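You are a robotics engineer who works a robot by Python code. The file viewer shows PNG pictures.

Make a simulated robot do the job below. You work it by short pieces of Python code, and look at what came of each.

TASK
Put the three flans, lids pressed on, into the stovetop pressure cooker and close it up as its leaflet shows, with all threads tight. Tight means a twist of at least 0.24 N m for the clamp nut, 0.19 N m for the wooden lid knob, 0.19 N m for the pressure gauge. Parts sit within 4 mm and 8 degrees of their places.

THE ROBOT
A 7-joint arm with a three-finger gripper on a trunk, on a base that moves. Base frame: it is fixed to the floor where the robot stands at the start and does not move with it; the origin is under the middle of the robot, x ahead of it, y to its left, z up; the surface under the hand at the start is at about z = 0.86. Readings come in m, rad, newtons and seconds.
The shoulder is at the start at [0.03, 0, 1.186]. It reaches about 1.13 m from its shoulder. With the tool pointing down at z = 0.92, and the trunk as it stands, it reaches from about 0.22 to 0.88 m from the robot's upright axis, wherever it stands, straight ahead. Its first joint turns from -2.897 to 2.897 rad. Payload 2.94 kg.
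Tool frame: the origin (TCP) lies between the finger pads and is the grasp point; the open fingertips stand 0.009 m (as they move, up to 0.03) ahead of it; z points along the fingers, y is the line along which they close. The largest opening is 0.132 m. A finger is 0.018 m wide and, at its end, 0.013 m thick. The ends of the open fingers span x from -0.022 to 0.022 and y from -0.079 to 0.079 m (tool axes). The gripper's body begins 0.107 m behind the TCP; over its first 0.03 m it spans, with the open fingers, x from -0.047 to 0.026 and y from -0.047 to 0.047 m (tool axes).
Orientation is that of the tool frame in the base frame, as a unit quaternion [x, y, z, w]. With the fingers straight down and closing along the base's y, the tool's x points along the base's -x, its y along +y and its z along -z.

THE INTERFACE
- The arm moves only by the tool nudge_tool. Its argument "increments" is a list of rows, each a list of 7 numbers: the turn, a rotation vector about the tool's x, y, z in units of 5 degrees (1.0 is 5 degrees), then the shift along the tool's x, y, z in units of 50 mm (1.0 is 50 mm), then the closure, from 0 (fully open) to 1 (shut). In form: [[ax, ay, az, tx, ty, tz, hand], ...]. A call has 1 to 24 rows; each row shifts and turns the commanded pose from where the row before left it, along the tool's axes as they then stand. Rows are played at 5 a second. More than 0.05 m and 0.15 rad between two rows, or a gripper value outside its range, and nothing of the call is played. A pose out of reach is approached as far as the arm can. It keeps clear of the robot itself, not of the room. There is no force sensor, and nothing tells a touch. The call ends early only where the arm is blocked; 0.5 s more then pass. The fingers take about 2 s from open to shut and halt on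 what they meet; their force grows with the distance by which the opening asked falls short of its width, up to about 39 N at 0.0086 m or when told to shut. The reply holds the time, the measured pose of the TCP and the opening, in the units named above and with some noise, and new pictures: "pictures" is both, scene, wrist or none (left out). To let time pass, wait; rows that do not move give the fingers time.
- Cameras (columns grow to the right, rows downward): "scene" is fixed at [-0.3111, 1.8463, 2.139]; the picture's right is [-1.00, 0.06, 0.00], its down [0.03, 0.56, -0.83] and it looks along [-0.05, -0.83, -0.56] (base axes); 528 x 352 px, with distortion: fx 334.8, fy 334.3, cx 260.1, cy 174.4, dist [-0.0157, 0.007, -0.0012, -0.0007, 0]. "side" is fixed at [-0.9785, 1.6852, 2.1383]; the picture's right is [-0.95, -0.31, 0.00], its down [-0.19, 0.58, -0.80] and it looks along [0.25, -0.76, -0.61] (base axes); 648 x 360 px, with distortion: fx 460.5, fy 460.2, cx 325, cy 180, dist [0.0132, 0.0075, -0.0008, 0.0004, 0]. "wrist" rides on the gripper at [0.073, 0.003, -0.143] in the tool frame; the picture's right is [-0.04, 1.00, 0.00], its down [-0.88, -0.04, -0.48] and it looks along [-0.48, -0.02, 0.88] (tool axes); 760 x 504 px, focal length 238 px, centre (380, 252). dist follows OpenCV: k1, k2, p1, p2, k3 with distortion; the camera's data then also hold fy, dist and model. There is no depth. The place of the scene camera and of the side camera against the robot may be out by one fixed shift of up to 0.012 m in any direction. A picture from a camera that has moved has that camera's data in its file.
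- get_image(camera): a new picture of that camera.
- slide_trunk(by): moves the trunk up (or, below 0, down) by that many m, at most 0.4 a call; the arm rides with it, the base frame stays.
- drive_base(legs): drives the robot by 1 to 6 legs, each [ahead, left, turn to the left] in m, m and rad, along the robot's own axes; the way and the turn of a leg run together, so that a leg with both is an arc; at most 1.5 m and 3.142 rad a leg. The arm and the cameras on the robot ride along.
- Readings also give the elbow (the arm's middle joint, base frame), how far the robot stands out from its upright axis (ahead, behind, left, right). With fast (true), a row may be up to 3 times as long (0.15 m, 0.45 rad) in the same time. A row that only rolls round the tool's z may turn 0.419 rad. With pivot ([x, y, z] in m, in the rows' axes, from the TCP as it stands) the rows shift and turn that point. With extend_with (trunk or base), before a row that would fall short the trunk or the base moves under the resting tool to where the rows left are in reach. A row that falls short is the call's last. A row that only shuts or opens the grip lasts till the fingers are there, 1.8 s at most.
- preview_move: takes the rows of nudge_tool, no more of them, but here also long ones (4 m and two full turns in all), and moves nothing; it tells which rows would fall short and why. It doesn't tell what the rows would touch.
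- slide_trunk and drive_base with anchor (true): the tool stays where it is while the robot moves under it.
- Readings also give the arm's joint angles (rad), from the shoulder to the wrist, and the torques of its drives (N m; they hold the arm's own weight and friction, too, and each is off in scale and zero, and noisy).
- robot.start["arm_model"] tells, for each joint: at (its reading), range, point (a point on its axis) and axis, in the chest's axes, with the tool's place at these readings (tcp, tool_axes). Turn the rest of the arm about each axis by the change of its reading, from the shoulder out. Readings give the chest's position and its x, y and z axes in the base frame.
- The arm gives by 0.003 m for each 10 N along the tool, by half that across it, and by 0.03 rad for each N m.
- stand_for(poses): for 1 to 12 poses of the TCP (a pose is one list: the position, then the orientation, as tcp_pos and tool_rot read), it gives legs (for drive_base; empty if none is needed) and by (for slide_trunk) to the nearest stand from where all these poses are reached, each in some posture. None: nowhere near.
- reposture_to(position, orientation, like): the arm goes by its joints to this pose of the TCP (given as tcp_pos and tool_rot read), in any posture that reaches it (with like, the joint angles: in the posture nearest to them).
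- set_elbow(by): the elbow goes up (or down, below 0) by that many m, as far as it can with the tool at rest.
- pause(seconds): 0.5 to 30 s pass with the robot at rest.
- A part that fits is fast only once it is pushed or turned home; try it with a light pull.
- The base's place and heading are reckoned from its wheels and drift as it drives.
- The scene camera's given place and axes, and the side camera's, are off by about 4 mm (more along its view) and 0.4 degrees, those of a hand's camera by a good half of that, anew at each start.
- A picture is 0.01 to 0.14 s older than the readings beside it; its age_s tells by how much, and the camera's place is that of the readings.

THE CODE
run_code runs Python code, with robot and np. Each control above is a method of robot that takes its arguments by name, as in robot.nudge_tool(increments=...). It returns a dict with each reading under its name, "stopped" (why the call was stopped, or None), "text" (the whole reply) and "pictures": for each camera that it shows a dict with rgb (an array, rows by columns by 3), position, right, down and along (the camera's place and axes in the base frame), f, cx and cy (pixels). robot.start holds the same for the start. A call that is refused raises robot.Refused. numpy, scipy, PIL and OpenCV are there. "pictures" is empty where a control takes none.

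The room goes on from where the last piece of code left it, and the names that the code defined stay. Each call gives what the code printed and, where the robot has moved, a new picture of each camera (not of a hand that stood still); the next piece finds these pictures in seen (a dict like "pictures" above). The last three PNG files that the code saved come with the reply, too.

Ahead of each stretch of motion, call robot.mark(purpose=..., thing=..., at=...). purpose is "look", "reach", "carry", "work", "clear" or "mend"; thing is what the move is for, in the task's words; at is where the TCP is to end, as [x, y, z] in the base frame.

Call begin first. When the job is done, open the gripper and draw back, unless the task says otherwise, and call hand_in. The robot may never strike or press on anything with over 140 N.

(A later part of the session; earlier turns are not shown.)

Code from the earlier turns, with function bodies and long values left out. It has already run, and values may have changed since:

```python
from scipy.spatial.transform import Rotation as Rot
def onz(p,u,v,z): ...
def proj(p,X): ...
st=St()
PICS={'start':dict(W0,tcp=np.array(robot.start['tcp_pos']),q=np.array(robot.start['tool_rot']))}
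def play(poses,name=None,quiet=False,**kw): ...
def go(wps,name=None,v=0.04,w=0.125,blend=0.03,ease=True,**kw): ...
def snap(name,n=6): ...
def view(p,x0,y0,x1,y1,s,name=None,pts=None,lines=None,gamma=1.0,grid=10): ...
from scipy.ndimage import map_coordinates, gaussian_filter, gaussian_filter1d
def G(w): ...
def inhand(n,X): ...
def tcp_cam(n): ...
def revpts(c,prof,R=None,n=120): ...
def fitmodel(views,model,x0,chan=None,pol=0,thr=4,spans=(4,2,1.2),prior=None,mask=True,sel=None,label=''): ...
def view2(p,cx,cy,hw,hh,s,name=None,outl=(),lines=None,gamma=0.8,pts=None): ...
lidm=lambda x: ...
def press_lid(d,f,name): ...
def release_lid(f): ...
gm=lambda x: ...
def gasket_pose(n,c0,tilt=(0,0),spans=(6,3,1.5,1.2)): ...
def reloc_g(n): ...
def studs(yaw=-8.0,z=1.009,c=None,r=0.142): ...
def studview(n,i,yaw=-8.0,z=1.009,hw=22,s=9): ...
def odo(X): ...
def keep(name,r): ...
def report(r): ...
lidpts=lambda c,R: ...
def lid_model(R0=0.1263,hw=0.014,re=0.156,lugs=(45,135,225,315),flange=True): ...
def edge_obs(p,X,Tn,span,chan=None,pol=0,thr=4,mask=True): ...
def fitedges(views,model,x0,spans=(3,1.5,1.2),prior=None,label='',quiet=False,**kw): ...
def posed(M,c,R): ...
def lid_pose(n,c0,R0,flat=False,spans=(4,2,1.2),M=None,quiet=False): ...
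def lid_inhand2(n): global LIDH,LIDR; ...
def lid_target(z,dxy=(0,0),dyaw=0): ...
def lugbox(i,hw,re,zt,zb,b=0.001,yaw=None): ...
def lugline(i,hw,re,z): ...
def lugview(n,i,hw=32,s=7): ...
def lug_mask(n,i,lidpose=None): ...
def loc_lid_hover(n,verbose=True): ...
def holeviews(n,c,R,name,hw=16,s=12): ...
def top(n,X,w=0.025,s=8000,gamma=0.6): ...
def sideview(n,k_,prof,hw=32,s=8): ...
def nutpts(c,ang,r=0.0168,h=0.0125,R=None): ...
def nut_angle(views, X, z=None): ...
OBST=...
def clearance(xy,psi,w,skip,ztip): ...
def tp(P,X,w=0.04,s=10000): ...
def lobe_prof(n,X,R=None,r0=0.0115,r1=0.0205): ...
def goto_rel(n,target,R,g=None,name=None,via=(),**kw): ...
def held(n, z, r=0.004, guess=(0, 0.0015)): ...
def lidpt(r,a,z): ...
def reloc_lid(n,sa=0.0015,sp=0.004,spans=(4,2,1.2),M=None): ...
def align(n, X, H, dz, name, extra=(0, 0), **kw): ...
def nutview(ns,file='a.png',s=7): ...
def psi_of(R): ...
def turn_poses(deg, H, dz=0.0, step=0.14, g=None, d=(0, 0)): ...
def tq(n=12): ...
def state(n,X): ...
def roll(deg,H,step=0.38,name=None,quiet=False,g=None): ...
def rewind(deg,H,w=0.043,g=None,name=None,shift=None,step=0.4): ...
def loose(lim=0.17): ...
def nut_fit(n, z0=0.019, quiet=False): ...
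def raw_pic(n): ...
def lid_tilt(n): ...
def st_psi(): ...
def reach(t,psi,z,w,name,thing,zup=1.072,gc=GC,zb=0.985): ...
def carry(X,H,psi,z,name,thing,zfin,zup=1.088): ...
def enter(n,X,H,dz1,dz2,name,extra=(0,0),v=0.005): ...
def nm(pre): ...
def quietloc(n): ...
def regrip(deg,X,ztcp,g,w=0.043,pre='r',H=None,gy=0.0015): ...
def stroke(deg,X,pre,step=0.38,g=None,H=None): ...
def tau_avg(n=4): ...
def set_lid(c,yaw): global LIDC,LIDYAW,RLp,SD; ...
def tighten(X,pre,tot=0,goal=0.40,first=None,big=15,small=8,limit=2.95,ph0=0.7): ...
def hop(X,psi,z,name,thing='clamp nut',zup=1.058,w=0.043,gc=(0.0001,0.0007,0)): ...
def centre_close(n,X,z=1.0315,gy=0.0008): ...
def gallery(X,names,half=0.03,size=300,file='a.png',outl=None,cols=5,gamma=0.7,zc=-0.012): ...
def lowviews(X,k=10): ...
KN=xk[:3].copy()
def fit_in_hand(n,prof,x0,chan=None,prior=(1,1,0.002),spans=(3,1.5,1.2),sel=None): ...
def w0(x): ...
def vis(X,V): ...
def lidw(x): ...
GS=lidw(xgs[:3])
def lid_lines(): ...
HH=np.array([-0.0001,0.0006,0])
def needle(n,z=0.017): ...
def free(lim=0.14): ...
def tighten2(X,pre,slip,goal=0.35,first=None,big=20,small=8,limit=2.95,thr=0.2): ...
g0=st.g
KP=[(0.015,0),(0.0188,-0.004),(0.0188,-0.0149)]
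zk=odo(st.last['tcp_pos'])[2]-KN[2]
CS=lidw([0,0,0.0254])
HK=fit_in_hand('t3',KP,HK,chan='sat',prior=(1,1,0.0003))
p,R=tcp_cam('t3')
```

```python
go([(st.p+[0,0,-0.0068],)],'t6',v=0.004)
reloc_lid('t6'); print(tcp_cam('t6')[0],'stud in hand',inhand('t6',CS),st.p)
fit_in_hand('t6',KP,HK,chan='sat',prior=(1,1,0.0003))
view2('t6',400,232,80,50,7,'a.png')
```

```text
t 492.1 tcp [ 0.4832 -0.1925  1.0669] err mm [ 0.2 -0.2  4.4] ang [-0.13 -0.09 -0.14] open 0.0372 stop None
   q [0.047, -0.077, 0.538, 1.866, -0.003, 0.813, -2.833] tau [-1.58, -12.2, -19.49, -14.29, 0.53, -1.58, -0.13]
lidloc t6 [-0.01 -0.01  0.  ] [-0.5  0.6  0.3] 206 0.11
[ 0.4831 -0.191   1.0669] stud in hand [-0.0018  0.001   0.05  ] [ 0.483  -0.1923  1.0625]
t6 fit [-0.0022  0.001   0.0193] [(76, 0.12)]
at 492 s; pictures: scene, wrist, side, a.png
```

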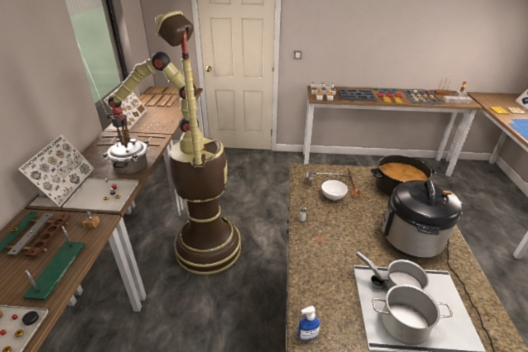

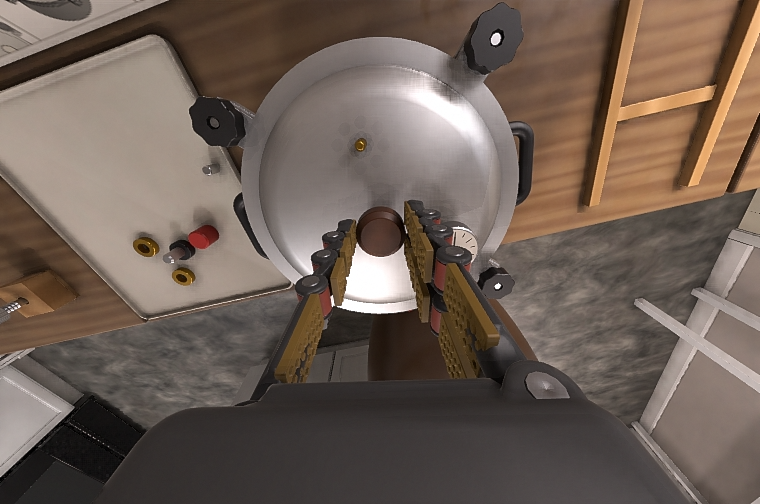

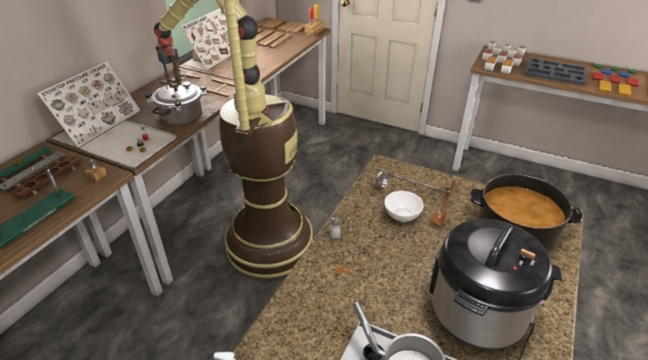

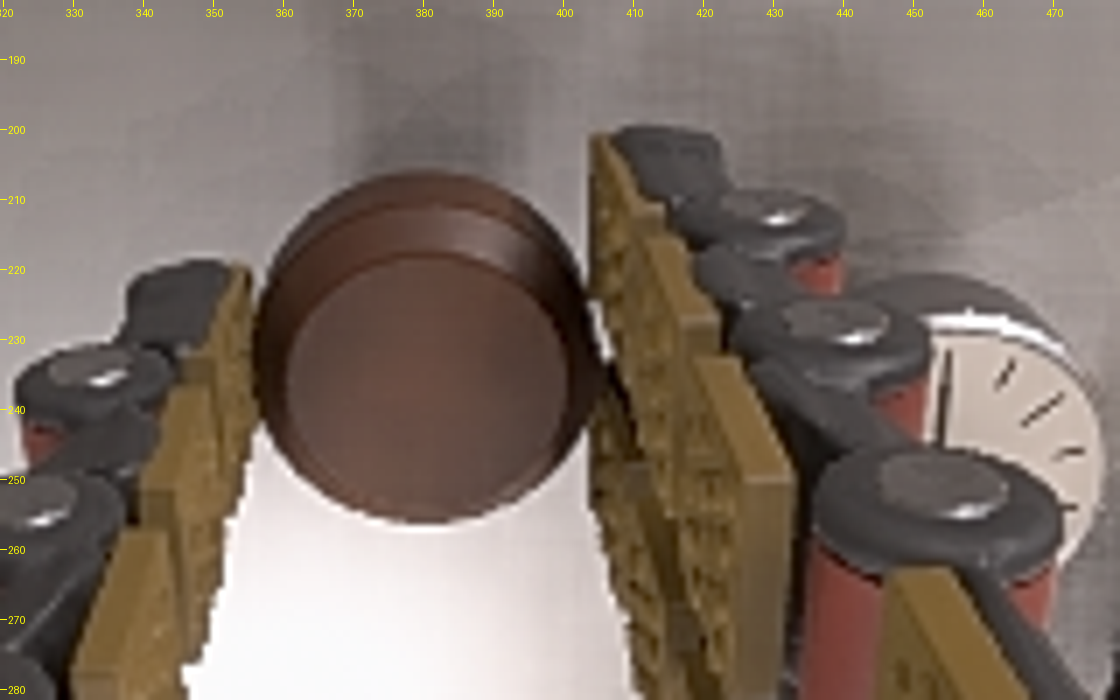

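```python
robot.mark(purpose='work',thing='wooden lid knob',at=[float(CS[0]),float(CS[1]),1.063])
def regrip_k(deg,X,ztcp,g,w=0.046,zlift=1.0725,gy=0.0008):
    k=int(np.ceil(np.radians(deg)/0.4)); H=HH; dz=zlift-st.p[2]; go_=G(w)
    rows=[[0,0,0,0,0,0,go_],[0,0,0,0,0,-dz/0.05,go_]]+[[0,0,-deg/k/5,0,0,0,go_]]*k
    r=robot.nudge_tool(increments=rows,pivot=[float(H[0]),float(H[1]),0.0])
    c=st.p+st.R.apply([H[0],H[1],-dz]); st.R=st.R*Rot.from_euler('z',-deg,degrees=True); st.p=c-st.R.apply([H[0],H[1],0]); st.g=go_; st.last=r
    if r['stopped']: print('STOPPED',r['text'])
    n=nm('r'); snap(n); quietloc(n)
    p,R=tcp_cam(n); d=np.array(X)-(p+R.apply([0.0001,gy,0])); d[:2]=np.clip(d[:2],-0.003,0.003)*0.75; d[2]=ztcp-p[2]
    q=st.p+d; play([(st.p+d*[1,1,0.6],st.R,go_),(q,st.R,go_),(q,st.R,g)],quiet=True)
    print('  regrip: axis in hand',inhand(n,X).round(4),'shift',(d*1e3).round(1),'open',st.last['opening'],'psi',round(st_psi(),1))
    return n
ns=['t6',stroke(325,CS,'t',0.33,H=np.array([-0.0019,0.0006,0]))]
GK=G(0.031)
if free():
    ns.append(regrip_k(305,CS,1.0648,GK)); ns.append(stroke(305,CS,'t',0.36))
nutview(ns)
```

```text
t_84 t 496.2 tcp [ 0.4827 -0.19    1.0656] axis [-0.0018  0.001   0.0487] lag 0.01 q7 2.836 tau [-1.02, -12.54, -19.83, -14.49, 0.41, -0.93, -0.18] open 0.0372
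  regrip: axis in hand [-0.0015  0.003   0.0564] shift [-2.  -0.4 -8.5] open 0.0371 psi 140.0
t_86 t 505.7 tcp [ 0.4805 -0.1902  1.0633] axis [0.0004 0.0013 0.0464] lag -0.04 q7 2.838 tau [-1.87, -14.63, -23.84, -17.16, 0.37, -0.96, -0.15] open 0.0371
at 506 s; pictures: scene, wrist, side, a.png
```

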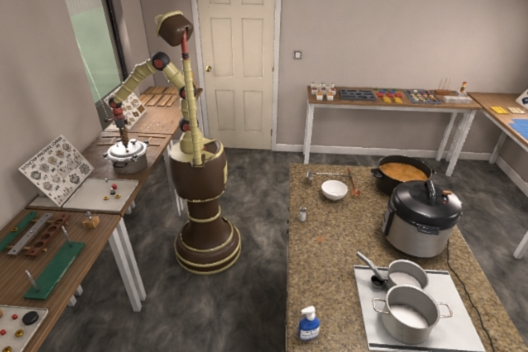

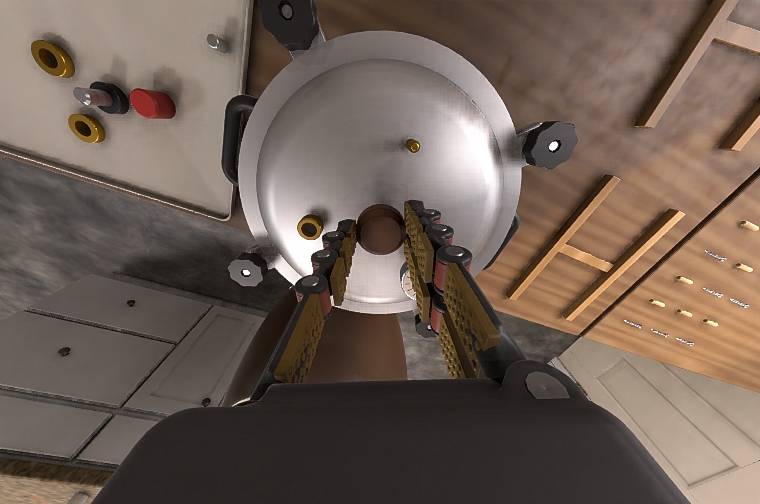

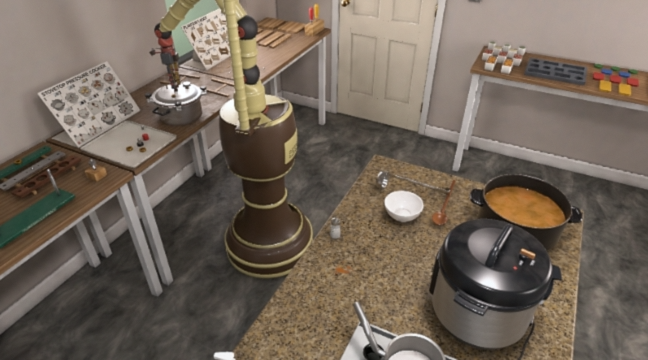

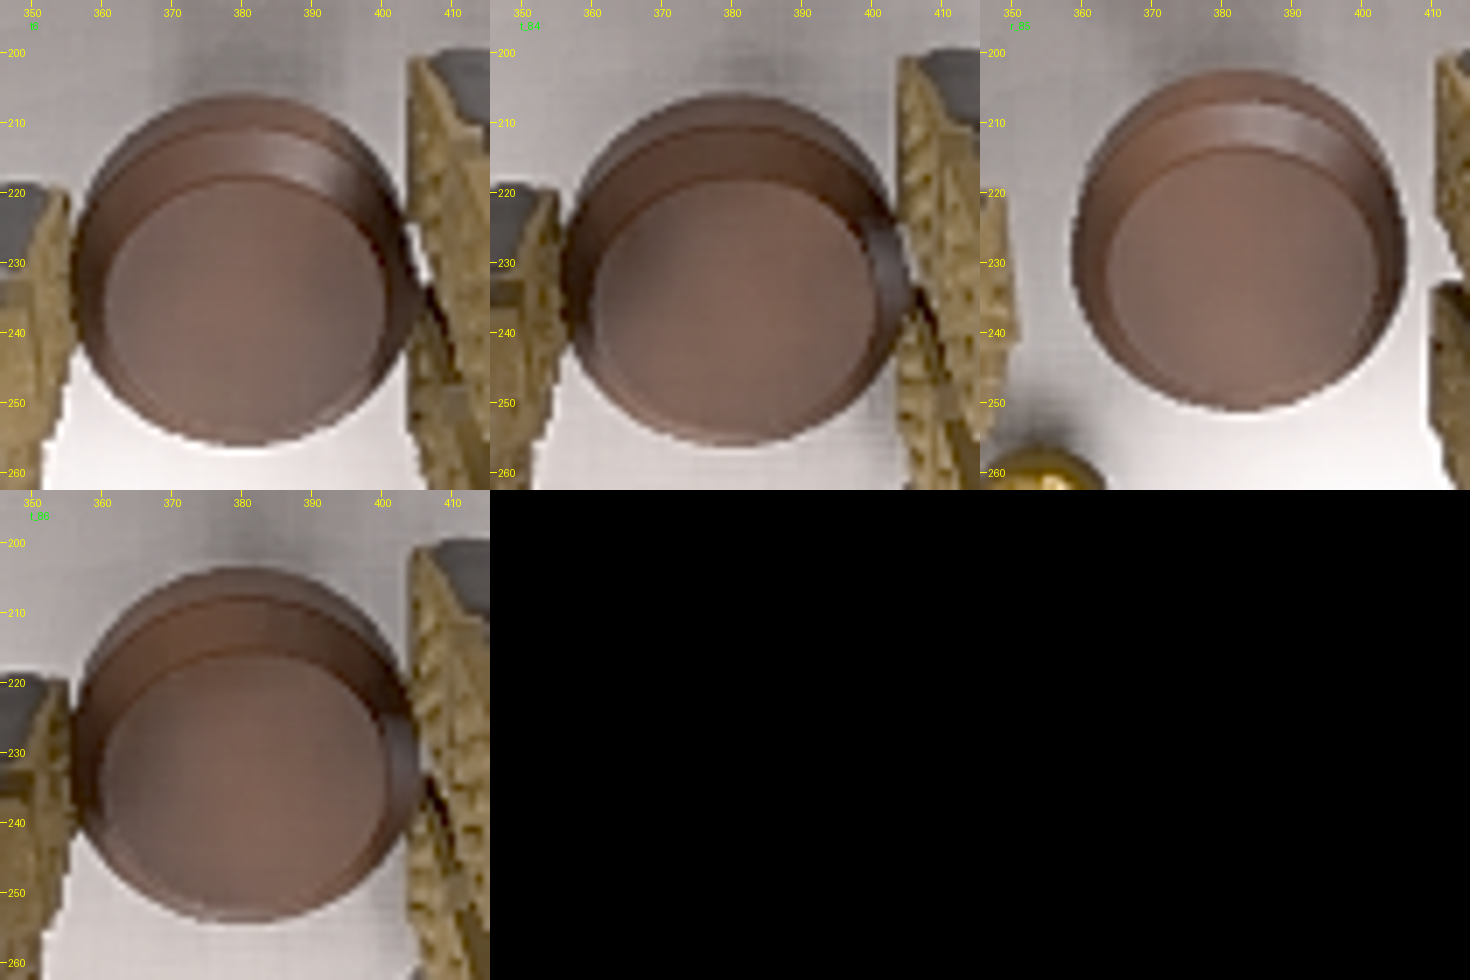

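```python
def knob_top(n):
    import io,contextlib
    with contextlib.redirect_stdout(io.StringIO()): h=fit_in_hand(n,KP,[0,0.001,0.019],chan='sat',prior=(1,1,1))
    return h
ns=[regrip_k(305,CS,1.0635,GK)]; tot=630
for a in (305,):
    ns.append(stroke(a,CS,'t',0.36)); tot+=a
print(tot)
if free():
    ns.append(regrip_k(305,CS,1.0625,1.0)); ns.append(stroke(120,CS,'t',0.33)); tot+=120
nutview(ns)
```

```text
regrip: axis in hand [-0.0005  0.0015  0.0567] shift [ -0.4  -0.2 -10.1] open 0.037 psi 140.0
t_88 t 515.2 tcp [ 0.4811 -0.1903  1.0618] axis [-0.0002  0.0011  0.0449] lag 0.03 q7 2.834 tau [-1.25, -14.6, -21.03, -12.95, 0.44, 0.79, -0.13] open 0.037
935
  regrip: axis in hand [-0.0005  0.0005  0.0557] shift [ -0.3   0.3 -10.1] open 0.0367 psi 140.0
t_90 t 523.3 tcp [ 0.4817 -0.1927  1.063 ] axis [0.0001 0.0013 0.0461] lag 0.01 q7 -0.396 tau [-0.27, -15.07, -21.25, -12.47, 0.21, 0.65, -0.18] open 0.0367
at 523 s; pictures: scene, wrist, side, a.png
```

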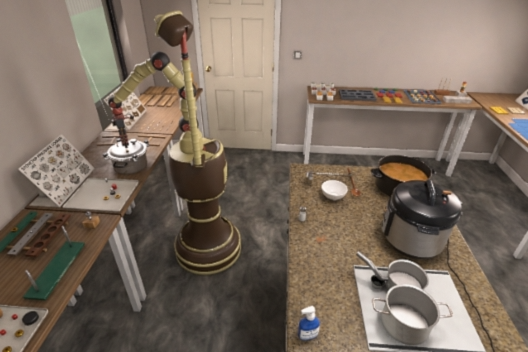

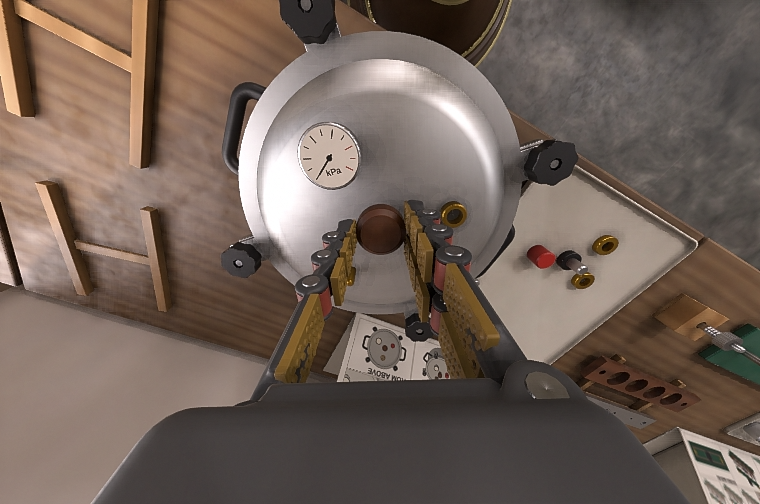

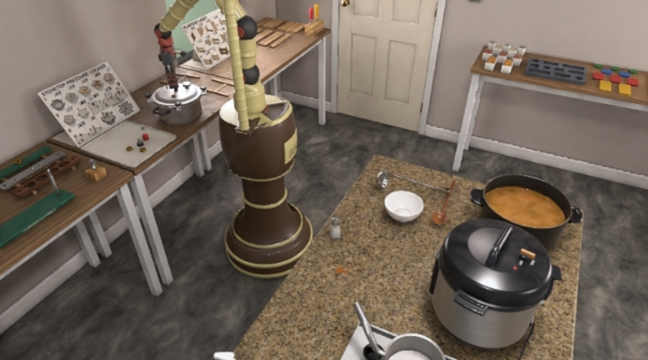

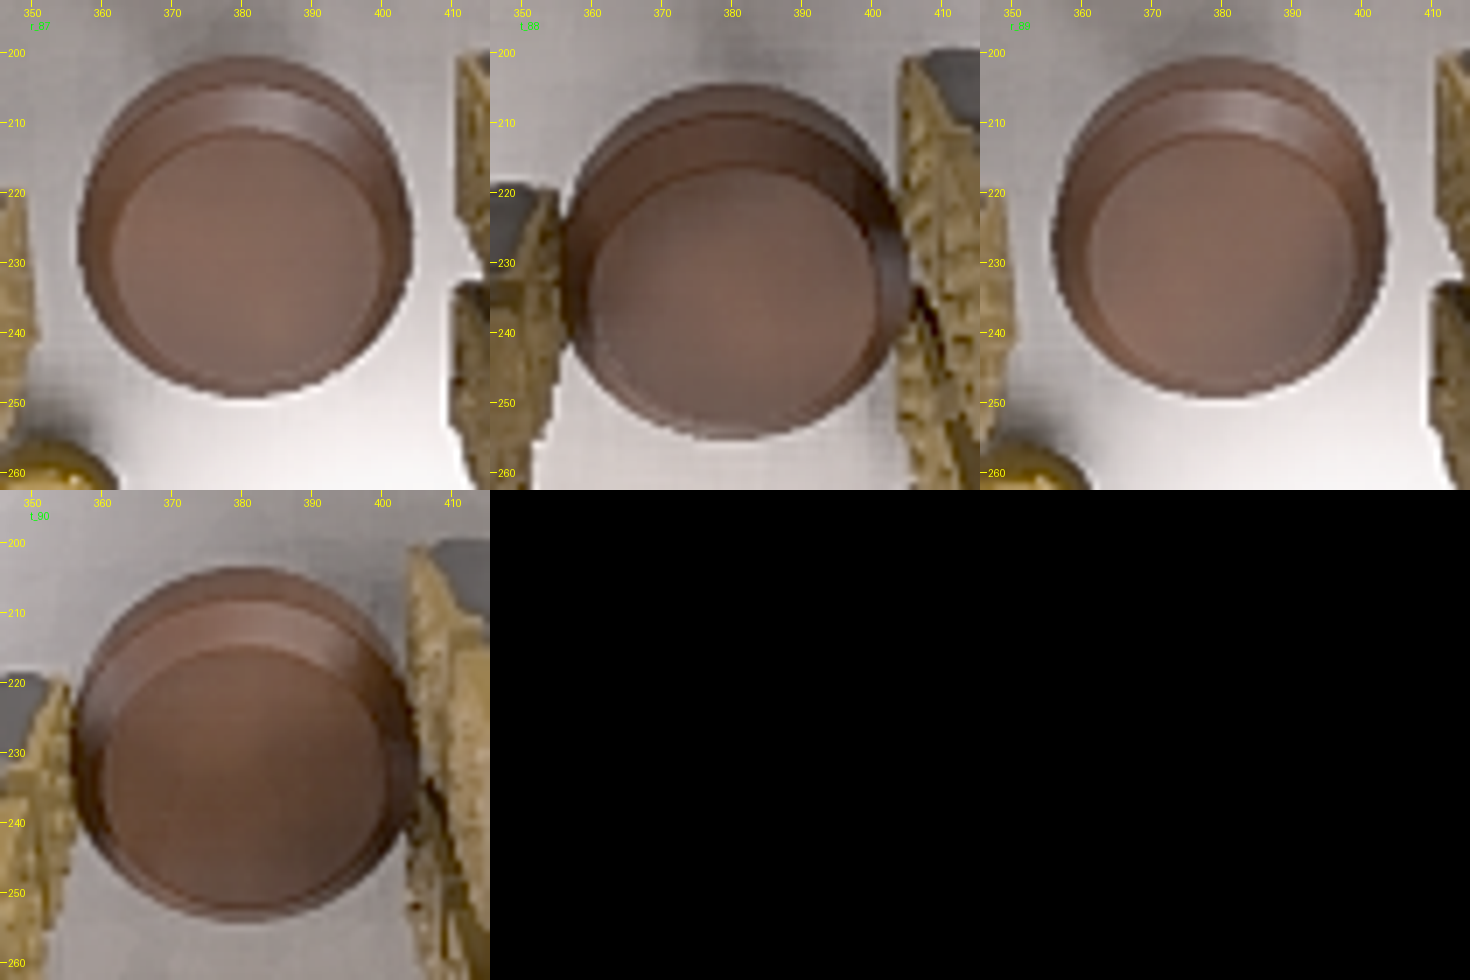

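```python
ns=tighten2(CS,'t',None,goal=0.36,big=30,small=10,thr=0.13,limit=2.87)
nutview(ns[-6:])
```

```text
t_91 t 524.0 tcp [ 0.4808 -0.1927  1.0628] axis [-0.0001  0.0012  0.0459] lag 0.06 q7 0.124 tau [-0.25, -13.73, -20.16, -12.4, 0.28, 0.68, -0.1] open 0.0367
     turned 30 twist 0.05 mark 0
t_92 t 524.9 tcp [ 0.4803 -0.1926  1.0629] axis [0.0001 0.0012 0.046 ] lag 0.12 q7 0.646 tau [-0.36, -14.49, -21.09, -12.64, 0.18, 0.69, -0.13] open 0.0367
     turned 60 twist 0.02 mark 0
t_93 t 525.8 tcp [ 0.4798 -0.1919  1.0627] axis [0.0001 0.0013 0.0458] lag -0.09 q7 1.176 tau [-1.0, -14.47, -19.89, -11.16, 0.25, 1.34, -0.19] open 0.0367
     turned 90 twist -0.04 mark 0
t_94 t 526.8 tcp [ 0.4797 -0.1913  1.0626] axis [0.     0.0013 0.0457] lag -0.25 q7 1.702 tau [-0.89, -14.46, -21.02, -12.73, 0.58, 0.74, -0.1] open 0.0367
     turned 120 twist 0.05 mark 0
t_95 t 527.8 tcp [ 0.48   -0.1906  1.0624] axis [0.     0.0013 0.0455] lag -0.04 q7 2.224 tau [-1.79, -14.24, -20.93, -12.31, 0.47, 0.71, -0.13] open 0.0367
     turned 150 twist 0.02 mark 0
t_96 t 528.6 tcp [ 0.4807 -0.1902  1.0623] axis [0.     0.0013 0.0454] lag -0.1 q7 2.749 tau [-1.25, -14.47, -21.06, -12.35, 0.56, 0.82, -0.12] open 0.0367
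     turned 180 twist 0.03 mark 0
wrist range used up
at 529 s; pictures: scene, wrist, side, a.png
```

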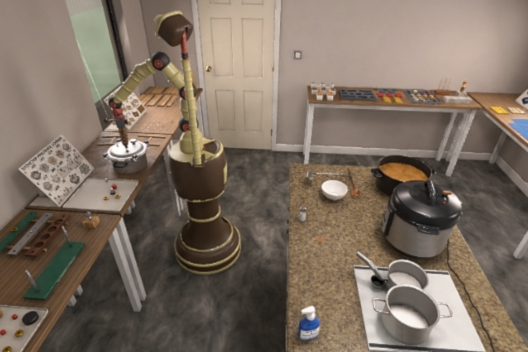

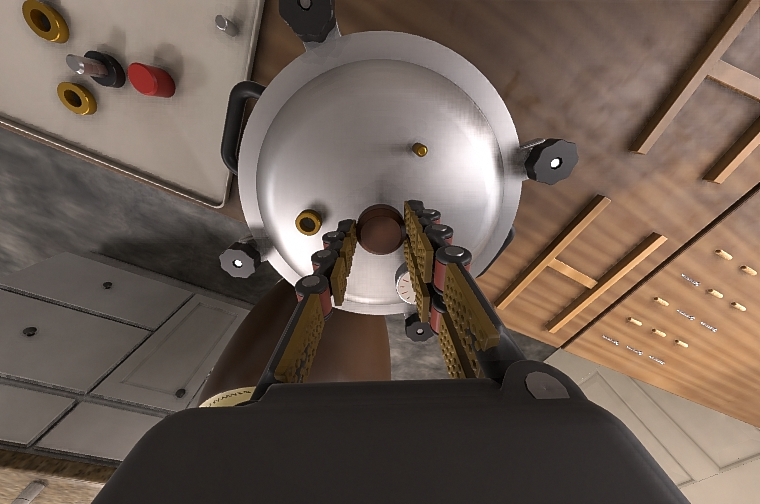

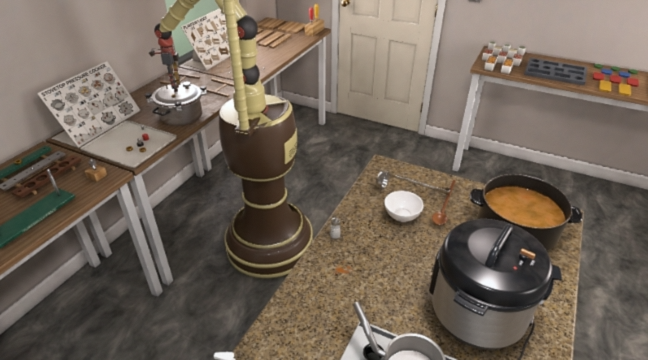

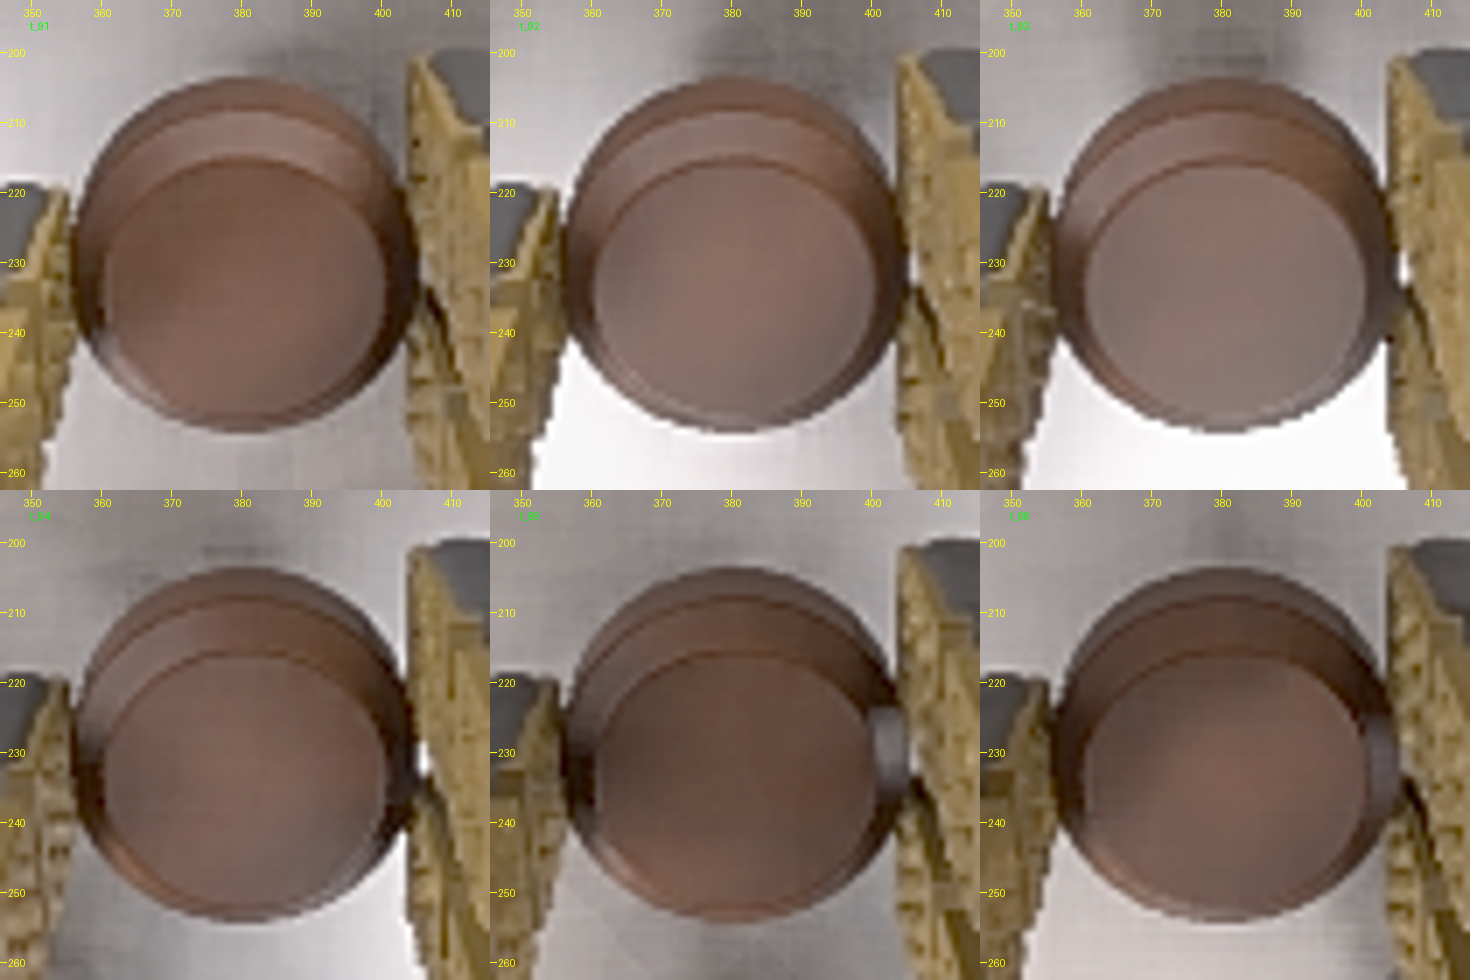

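```python
n=regrip(240,CS,1.062,1.0,w=0.046,gy=0.0009)
ns=tighten2(CS,'t',None,goal=0.36,first=165,big=20,small=10,thr=0.13,limit=2.9)
nutview(([n]+ns)[-6:])
```

```text
regrip: axis in hand [0.     0.     0.0465] shift [ 0.7  0.  -1.1] open 0.0368
t_98 t 536.2 tcp [ 0.4802 -0.1916  1.0614] axis [0.0001 0.001  0.0445] lag 0.25 q7 1.436 tau [-1.03, -14.8, -21.2, -12.9, 0.68, 0.7, -0.11] open 0.0368
     turned 165 twist 0.04 mark 0
t_99 t 537.2 tcp [ 0.4805 -0.1911  1.0612] axis [-0.      0.0008  0.0443] lag 0.51 q7 1.782 tau [-1.4, -14.66, -21.07, -12.94, 0.54, 0.7, 0.01] open 0.0368
     turned 185 twist 0.16 mark 0
t_100 t 537.9 tcp [ 0.4803 -0.191   1.0612] axis [0.0001 0.001  0.0443] lag 0.61 q7 1.957 tau [-1.56, -14.02, -22.45, -14.27, 0.8, 0.23, 0.11] open 0.0368
     turned 195 twist 0.26 mark 0
t_101 t 538.6 tcp [ 0.4804 -0.1907  1.0611] axis [-0.      0.001   0.0442] lag 0.81 q7 2.128 tau [-1.4, -14.92, -21.12, -12.96, 0.72, 0.43, 0.14] open 0.0368
     turned 205 twist 0.29 mark 0
t_102 t 539.4 tcp [ 0.4804 -0.1909  1.0612] axis [0.     0.001  0.0443] lag 1.07 q7 2.29 tau [-1.7, -13.99, -22.95, -14.65, 0.78, 0.09, 0.26] open 0.0371
     turned 215 twist 0.41 mark 0
at 539 s; pictures: scene, wrist, side, a.png
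```

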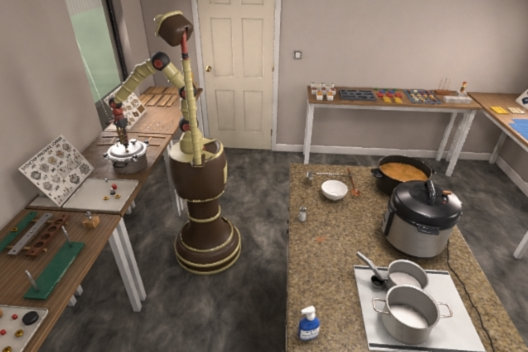

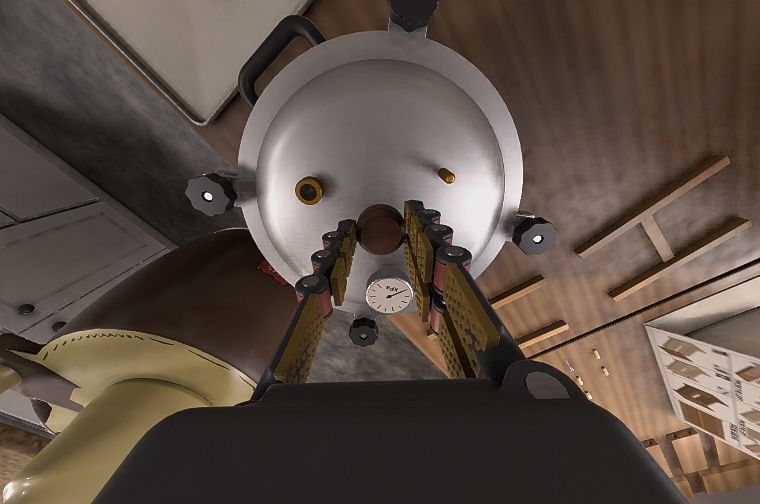

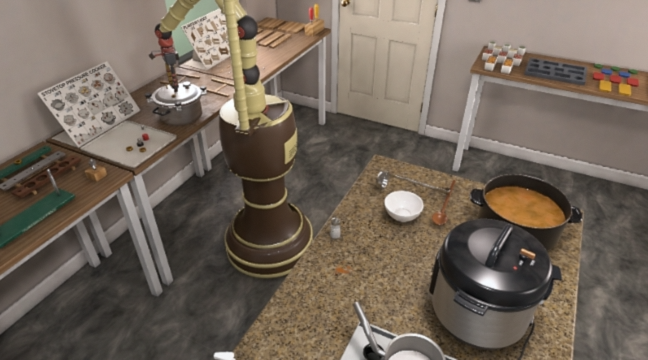

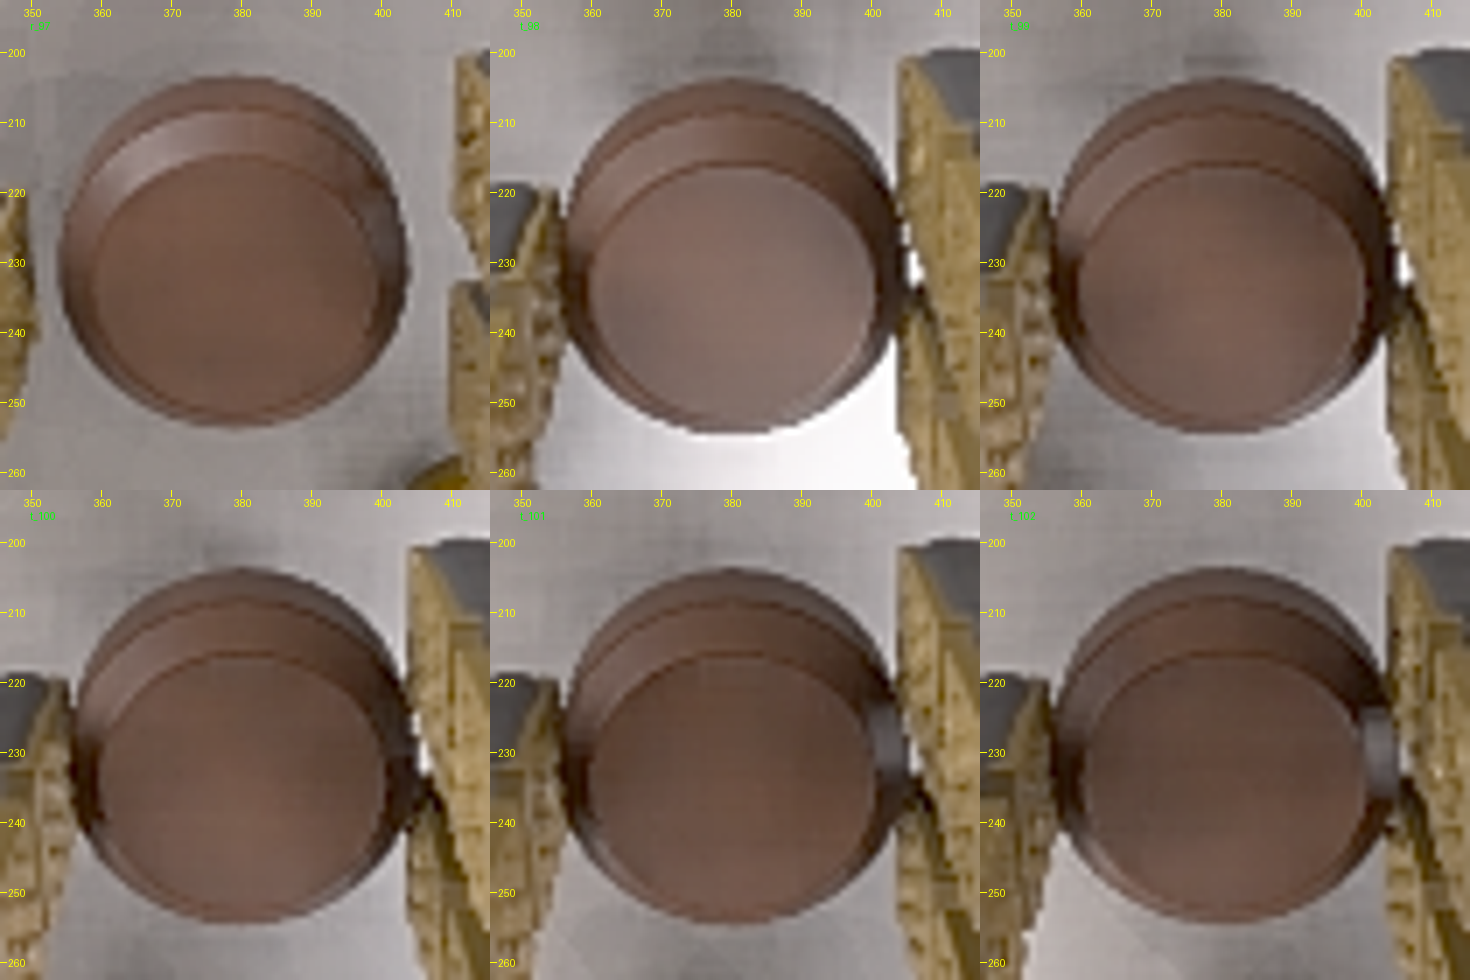

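```python
def needle_w(n,X):
    P=PICS[n]; g=P['rgb'].astype(float).mean(2); u0=proj(P,X[None])[0].round().astype(int)
    sub=gaussian_filter(g,1.2)[u0[1]-5:u0[1]+6,u0[0]-5:u0[0]+6]; v,u=np.unravel_index(sub.argmin(),sub.shape); c=onz(P,u+u0[0]-5,v+u0[1]-5,X[2])
    a=np.radians(np.arange(0,360,0.5)); rr=np.arange(0.004,0.015,0.0005)
    q=proj(P,c+np.stack([np.outer(np.cos(a),rr),np.outer(np.sin(a),rr),np.zeros((len(a),len(rr)))],-1).reshape(-1,3)); V=map_coordinates(g,[q[:,1],q[:,0]],order=1).reshape(len(a),-1).mean(1)
    return c.round(4),float(np.degrees(a[gaussian_filter1d(V,3,mode='wrap').argmin()]))
reloc_lid('s7')
for n in ['s7','t_90','t_102']: print(n,needle_w(n,np.r_[GS[:2],1.038]))
for k_ in ['pin','red','weight','ring1','ring2']: print(k_,lowviews(OBST[k_][0])[:14], sorted(lowviews(OBST[k_][0]),key=lambda t:t[1])[:6])
```

```text
lidloc s7 [ 0.01  0.01 -0.02] [0.4 0.3 0.8] 184 0.13
s7 (array([ 0.4421, -0.2398,  1.038 ]), 342.0)
t_90 (array([ 0.4421, -0.2396,  1.038 ]), 340.0)
t_102 (array([ 0.4426, -0.2394,  1.038 ]), 340.5)
pin [(35, 0.39, 'p_47'), (37, 0.33, 'r_39'), (37, 0.33, 'r_41'), (37, 0.33, 'r_43'), (37, 0.33, 'r_45'), (37, 0.34, 'p_48'), (38, 0.21, 'c4'), (38, 0.28, 'p_49'), (40, 0.22, 'f2'), (40, 0.22, 'p_50'), (40, 0.27, 'j2'), (40, 0.27, 'p5'), (40, 0.35, 'n5'), (40, 0.35, 'r_2')] [(49, 0.14, 'e4'), (49, 0.16, 'f6'), (49, 0.16, 'f7'), (49, 0.16, 'f8'), (50, 0.16, 'f5'), (41, 0.17, 'n1')]
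red [(30, 0.23, 'e2'), (33, 0.37, 'r_45'), (33, 0.38, 'r_43'), (33, 0.39, 'n5'), (33, 0.39, 'r_2'), (33, 0.39, 'r_4'), (33, 0.39, 'r_6'), (33, 0.39, 'r_8'), (33, 0.4, 'p_46'), (34, 0.22, 'g2'), (34, 0.35, 'p_47'), (34, 0.38, 'r_39'), (34, 0.38, 'r_41'), (34, 0.4, 'n4')] [(49, 0.12, 'c2'), (69, 0.12, 'm2'), (69, 0.12, 'm3'), (70, 0.15, 'm1'), (72, 0.15, 'p1'), (73, 0.15, 'p2')]
weight [(29, 0.39, 'r_4'), (29, 0.39, 'r_8'), (29, 0.4, 'n5'), (29, 0.4, 'p_46'), (29, 0.4, 'r_2'), (29, 0.4, 'r_6'), (30, 0.34, 'p_47'), (30, 0.39, 'r_39'), (30, 0.39, 'r_41'), (30, 0.39, 'r_43'), (30, 0.39, 'r_45'), (30, 0.41, 'n4'), (31, 0.42, 'n3'), (32, 0.19, 'e2')] [(53, 0.11, 'm3'), (77, 0.11, 'o1'), (79, 0.11, 'o2'), (54, 0.12, 'm2'), (57, 0.13, 'p1'), (57, 0.13, 'p2')]
ring1 [(29, 0.44, 'r_2'), (29, 0.44, 'r_4'), (29, 0.44, 'r_6'), (29, 0.44, 'r_8'), (29, 0.45, 'n5'), (30, 0.44, 'r_43'), (30, 0.44, 'r_45'), (30, 0.46, 'n4'), (31, 0.41, 'p_46'), (31, 0.44, 'r_39'), (31, 0.44, 'r_41'), (31, 0.46, 'n3'), (32, 0.34, 'p_47'), (32, 0.37, 'p5')] [(63, 0.13, 'f2'), (40, 0.15, 'd2'), (73, 0.15, 'o1'), (73, 0.15, 'o2'), (50, 0.16, 'm3'), (51, 0.16, 'm2')]
ring2 [(29, 0.42, 'r_4'), (29, 0.42, 'r_43'), (29, 0.42, 'r_45'), (29, 0.42, 'r_8'), (29, 0.44, 'p_46'), (30, 0.37, 'p_47'), (30, 0.42, 'n5'), (30, 0.42, 'r_2'), (30, 0.42, 'r_41'), (30, 0.42, 'r_6'), (30, 0.43, 'r_39'), (31, 0.35, 'p5'), (31, 0.43, 'n4'), (31, 0.44, 'n3')] [(51, 0.15, 'd2'), (84, 0.15, 'f2'), (49, 0.16, 'p1'), (49, 0.16, 'p2'), (50, 0.16, 'm1'), (81, 0.16, 'o2')]
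at 539 s; pictures: none, as the robot has not moved
```

```python
gallery(OBST['pin'][0],['c4','f2','e4','f6','n1','p1','s1','t1','o5','t6'],half=0.02,file='a.png',zc=-0.010)
gallery(OBST['red'][0],['e2','g2','c2','d2','m2','p1','n1','s1','t1','t_96'],half=0.028,file='b.png',zc=-0.013)
gallery(OBST['weight'][0],['e2','g2','d2','m3','p1','o1','s1','m4','h2','t_96'],half=0.032,file='c.png',zc=-0.018)
```

```text
at 539 s; pictures: a.png, b.png, c.png
```

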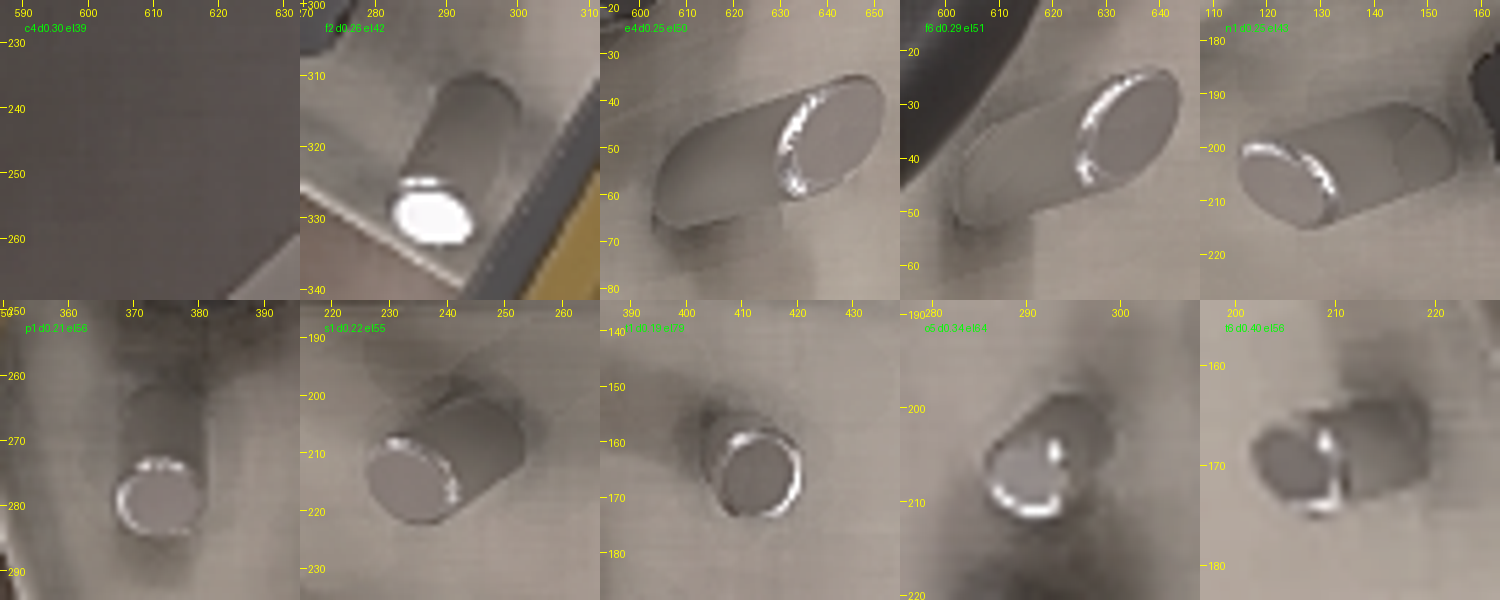

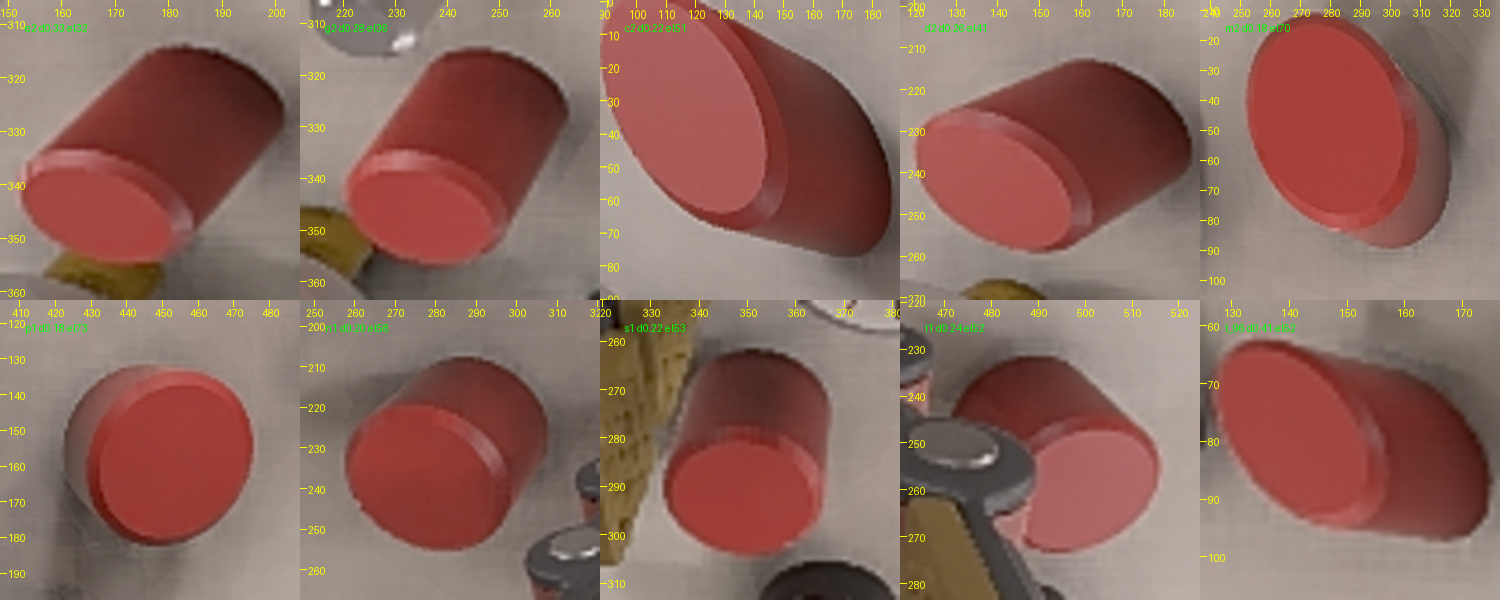

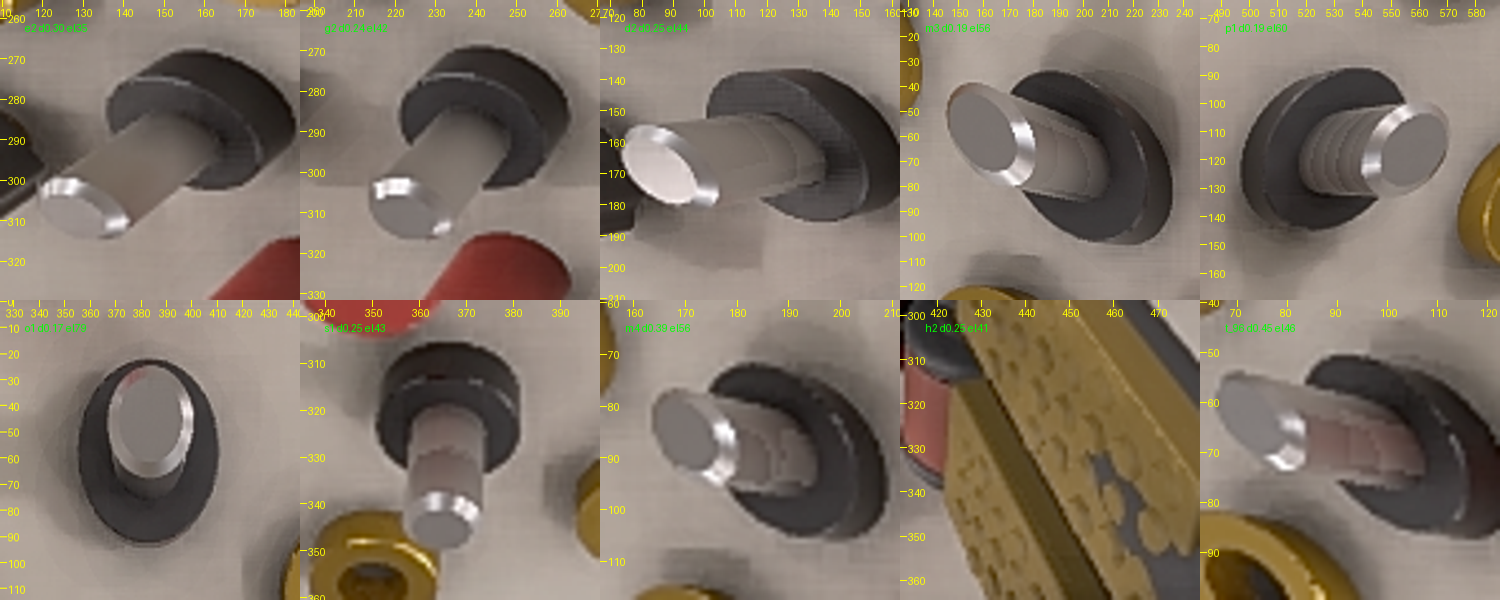

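```python
ZF=0.864
PN=OBST['pin'][0]; RC=OBST['red'][0]; WT=OBST['weight'][0]
pinp=lambda x:[(x[3]-0.001,0),(x[3],-0.001),(x[3],ZF-x[2])]
xp=fitmodel(['f2','e4','f6','n1','p1'],lambda x:revpts(x[:3],pinp(x)),[*PN,0.0058],thr=2.5,spans=(2,1.2,1.0),label='pin')
redp=lambda x:[(x[3]-0.002,0),(x[3],-0.002),(x[3],ZF-x[2])]
xr=fitmodel(['e2','g2','c2','d2','m2','p1','n1'],lambda x:revpts(x[:3],redp(x)),[*RC,0.0145],chan='red',spans=(3,1.5,1.0),label='red')
xwb=fitmodel(['e2','g2','d2','p1','m4','m2'],lambda x:revpts(x[:3],[(x[3],0),(x[3],ZF-x[2])]),[*WT[:2],0.874,0.016],pol=1,thr=10,spans=(3,1.5,1.0),label='weight base')
stp=lambda x:[(x[3]-0.002,0),(x[3],-0.002),(x[3],-0.014)]
xws=fitmodel(['e2','g2','d2','p1','m4','m2'],lambda x:revpts(x[:3],stp(x)),[*WT[:2],0.901,0.0075],thr=2.5,spans=(2.5,1.5,1.0),label='weight stem')
ringp=lambda x:[(x[3]-0.0007,0),(x[3],-0.0007),(x[3],ZF-x[2])]
XR=[fitmodel(['f2','d2','m2','p1','m4','n1','e2'],lambda x:revpts(x[:3],ringp(x)),[*OBST[k_][0],0.0158],chan='sat',spans=(2.5,1.5,1.0),label=k_) for k_ in ('ring1','ring2')]
gallery(xp[:3],['f2','e4','f6','n1','p1'],half=0.02,file='a.png',zc=-0.010,outl=[revpts(xp[:3],pinp(xp))])
gallery(xws[:3],['e2','g2','d2','m2','p1'],half=0.035,file='b.png',zc=-0.018,outl=[revpts(xws[:3],stp(xws)),revpts(xwb[:3],[(xwb[3],0),(xwb[3],ZF-xwb[2])])])
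gallery(XR[0][:3],['f2','d2','o1','p1','e2'],half=0.024,file='c.png',zc=-0.004,outl=[revpts(XR[0][:3],ringp(XR[0])),revpts(XR[0][:3],[(0.0083,0)])])
```

```text
pin fit [0.5849 0.0079 0.8858 0.0055] [(26, 0.29), (68, 0.18), (60, 0.25), (59, 0.28), (46, 0.6)]
red fit [0.5108 0.0854 0.8918 0.0142] [(104, 0.2), (91, 0.2), (202, 0.19), (144, 0.12), (119, 0.47), (49, 0.63), (122, 0.33)]
weight base fit [0.5049 0.1401 0.8751 0.0158] [(88, 0.15), (84, 0.19), (124, 0.18), (47, 0.51), (81, 0.21), (119, 0.22)]
weight stem fit [0.5047 0.1401 0.9015 0.008 ] [(52, 0.15), (51, 0.31), (74, 0.25), (65, 0.53), (45, 0.26), (65, 0.45)]
ring1 fit [0.464  0.1778 0.8735 0.0158] [(181, 0.2), (185, 0.2), (128, 0.33), (109, 0.48), (80, 0.3), (64, 0.15), (111, 0.2)]
ring2 fit [0.5308 0.1905 0.8736 0.0158] [(141, 0.28), (167, 0.24), (82, 0.56), (128, 0.43), (98, 0.35), (62, 0.18), (106, 0.19)]
at 539 s; pictures: a.png, b.png, c.png
```

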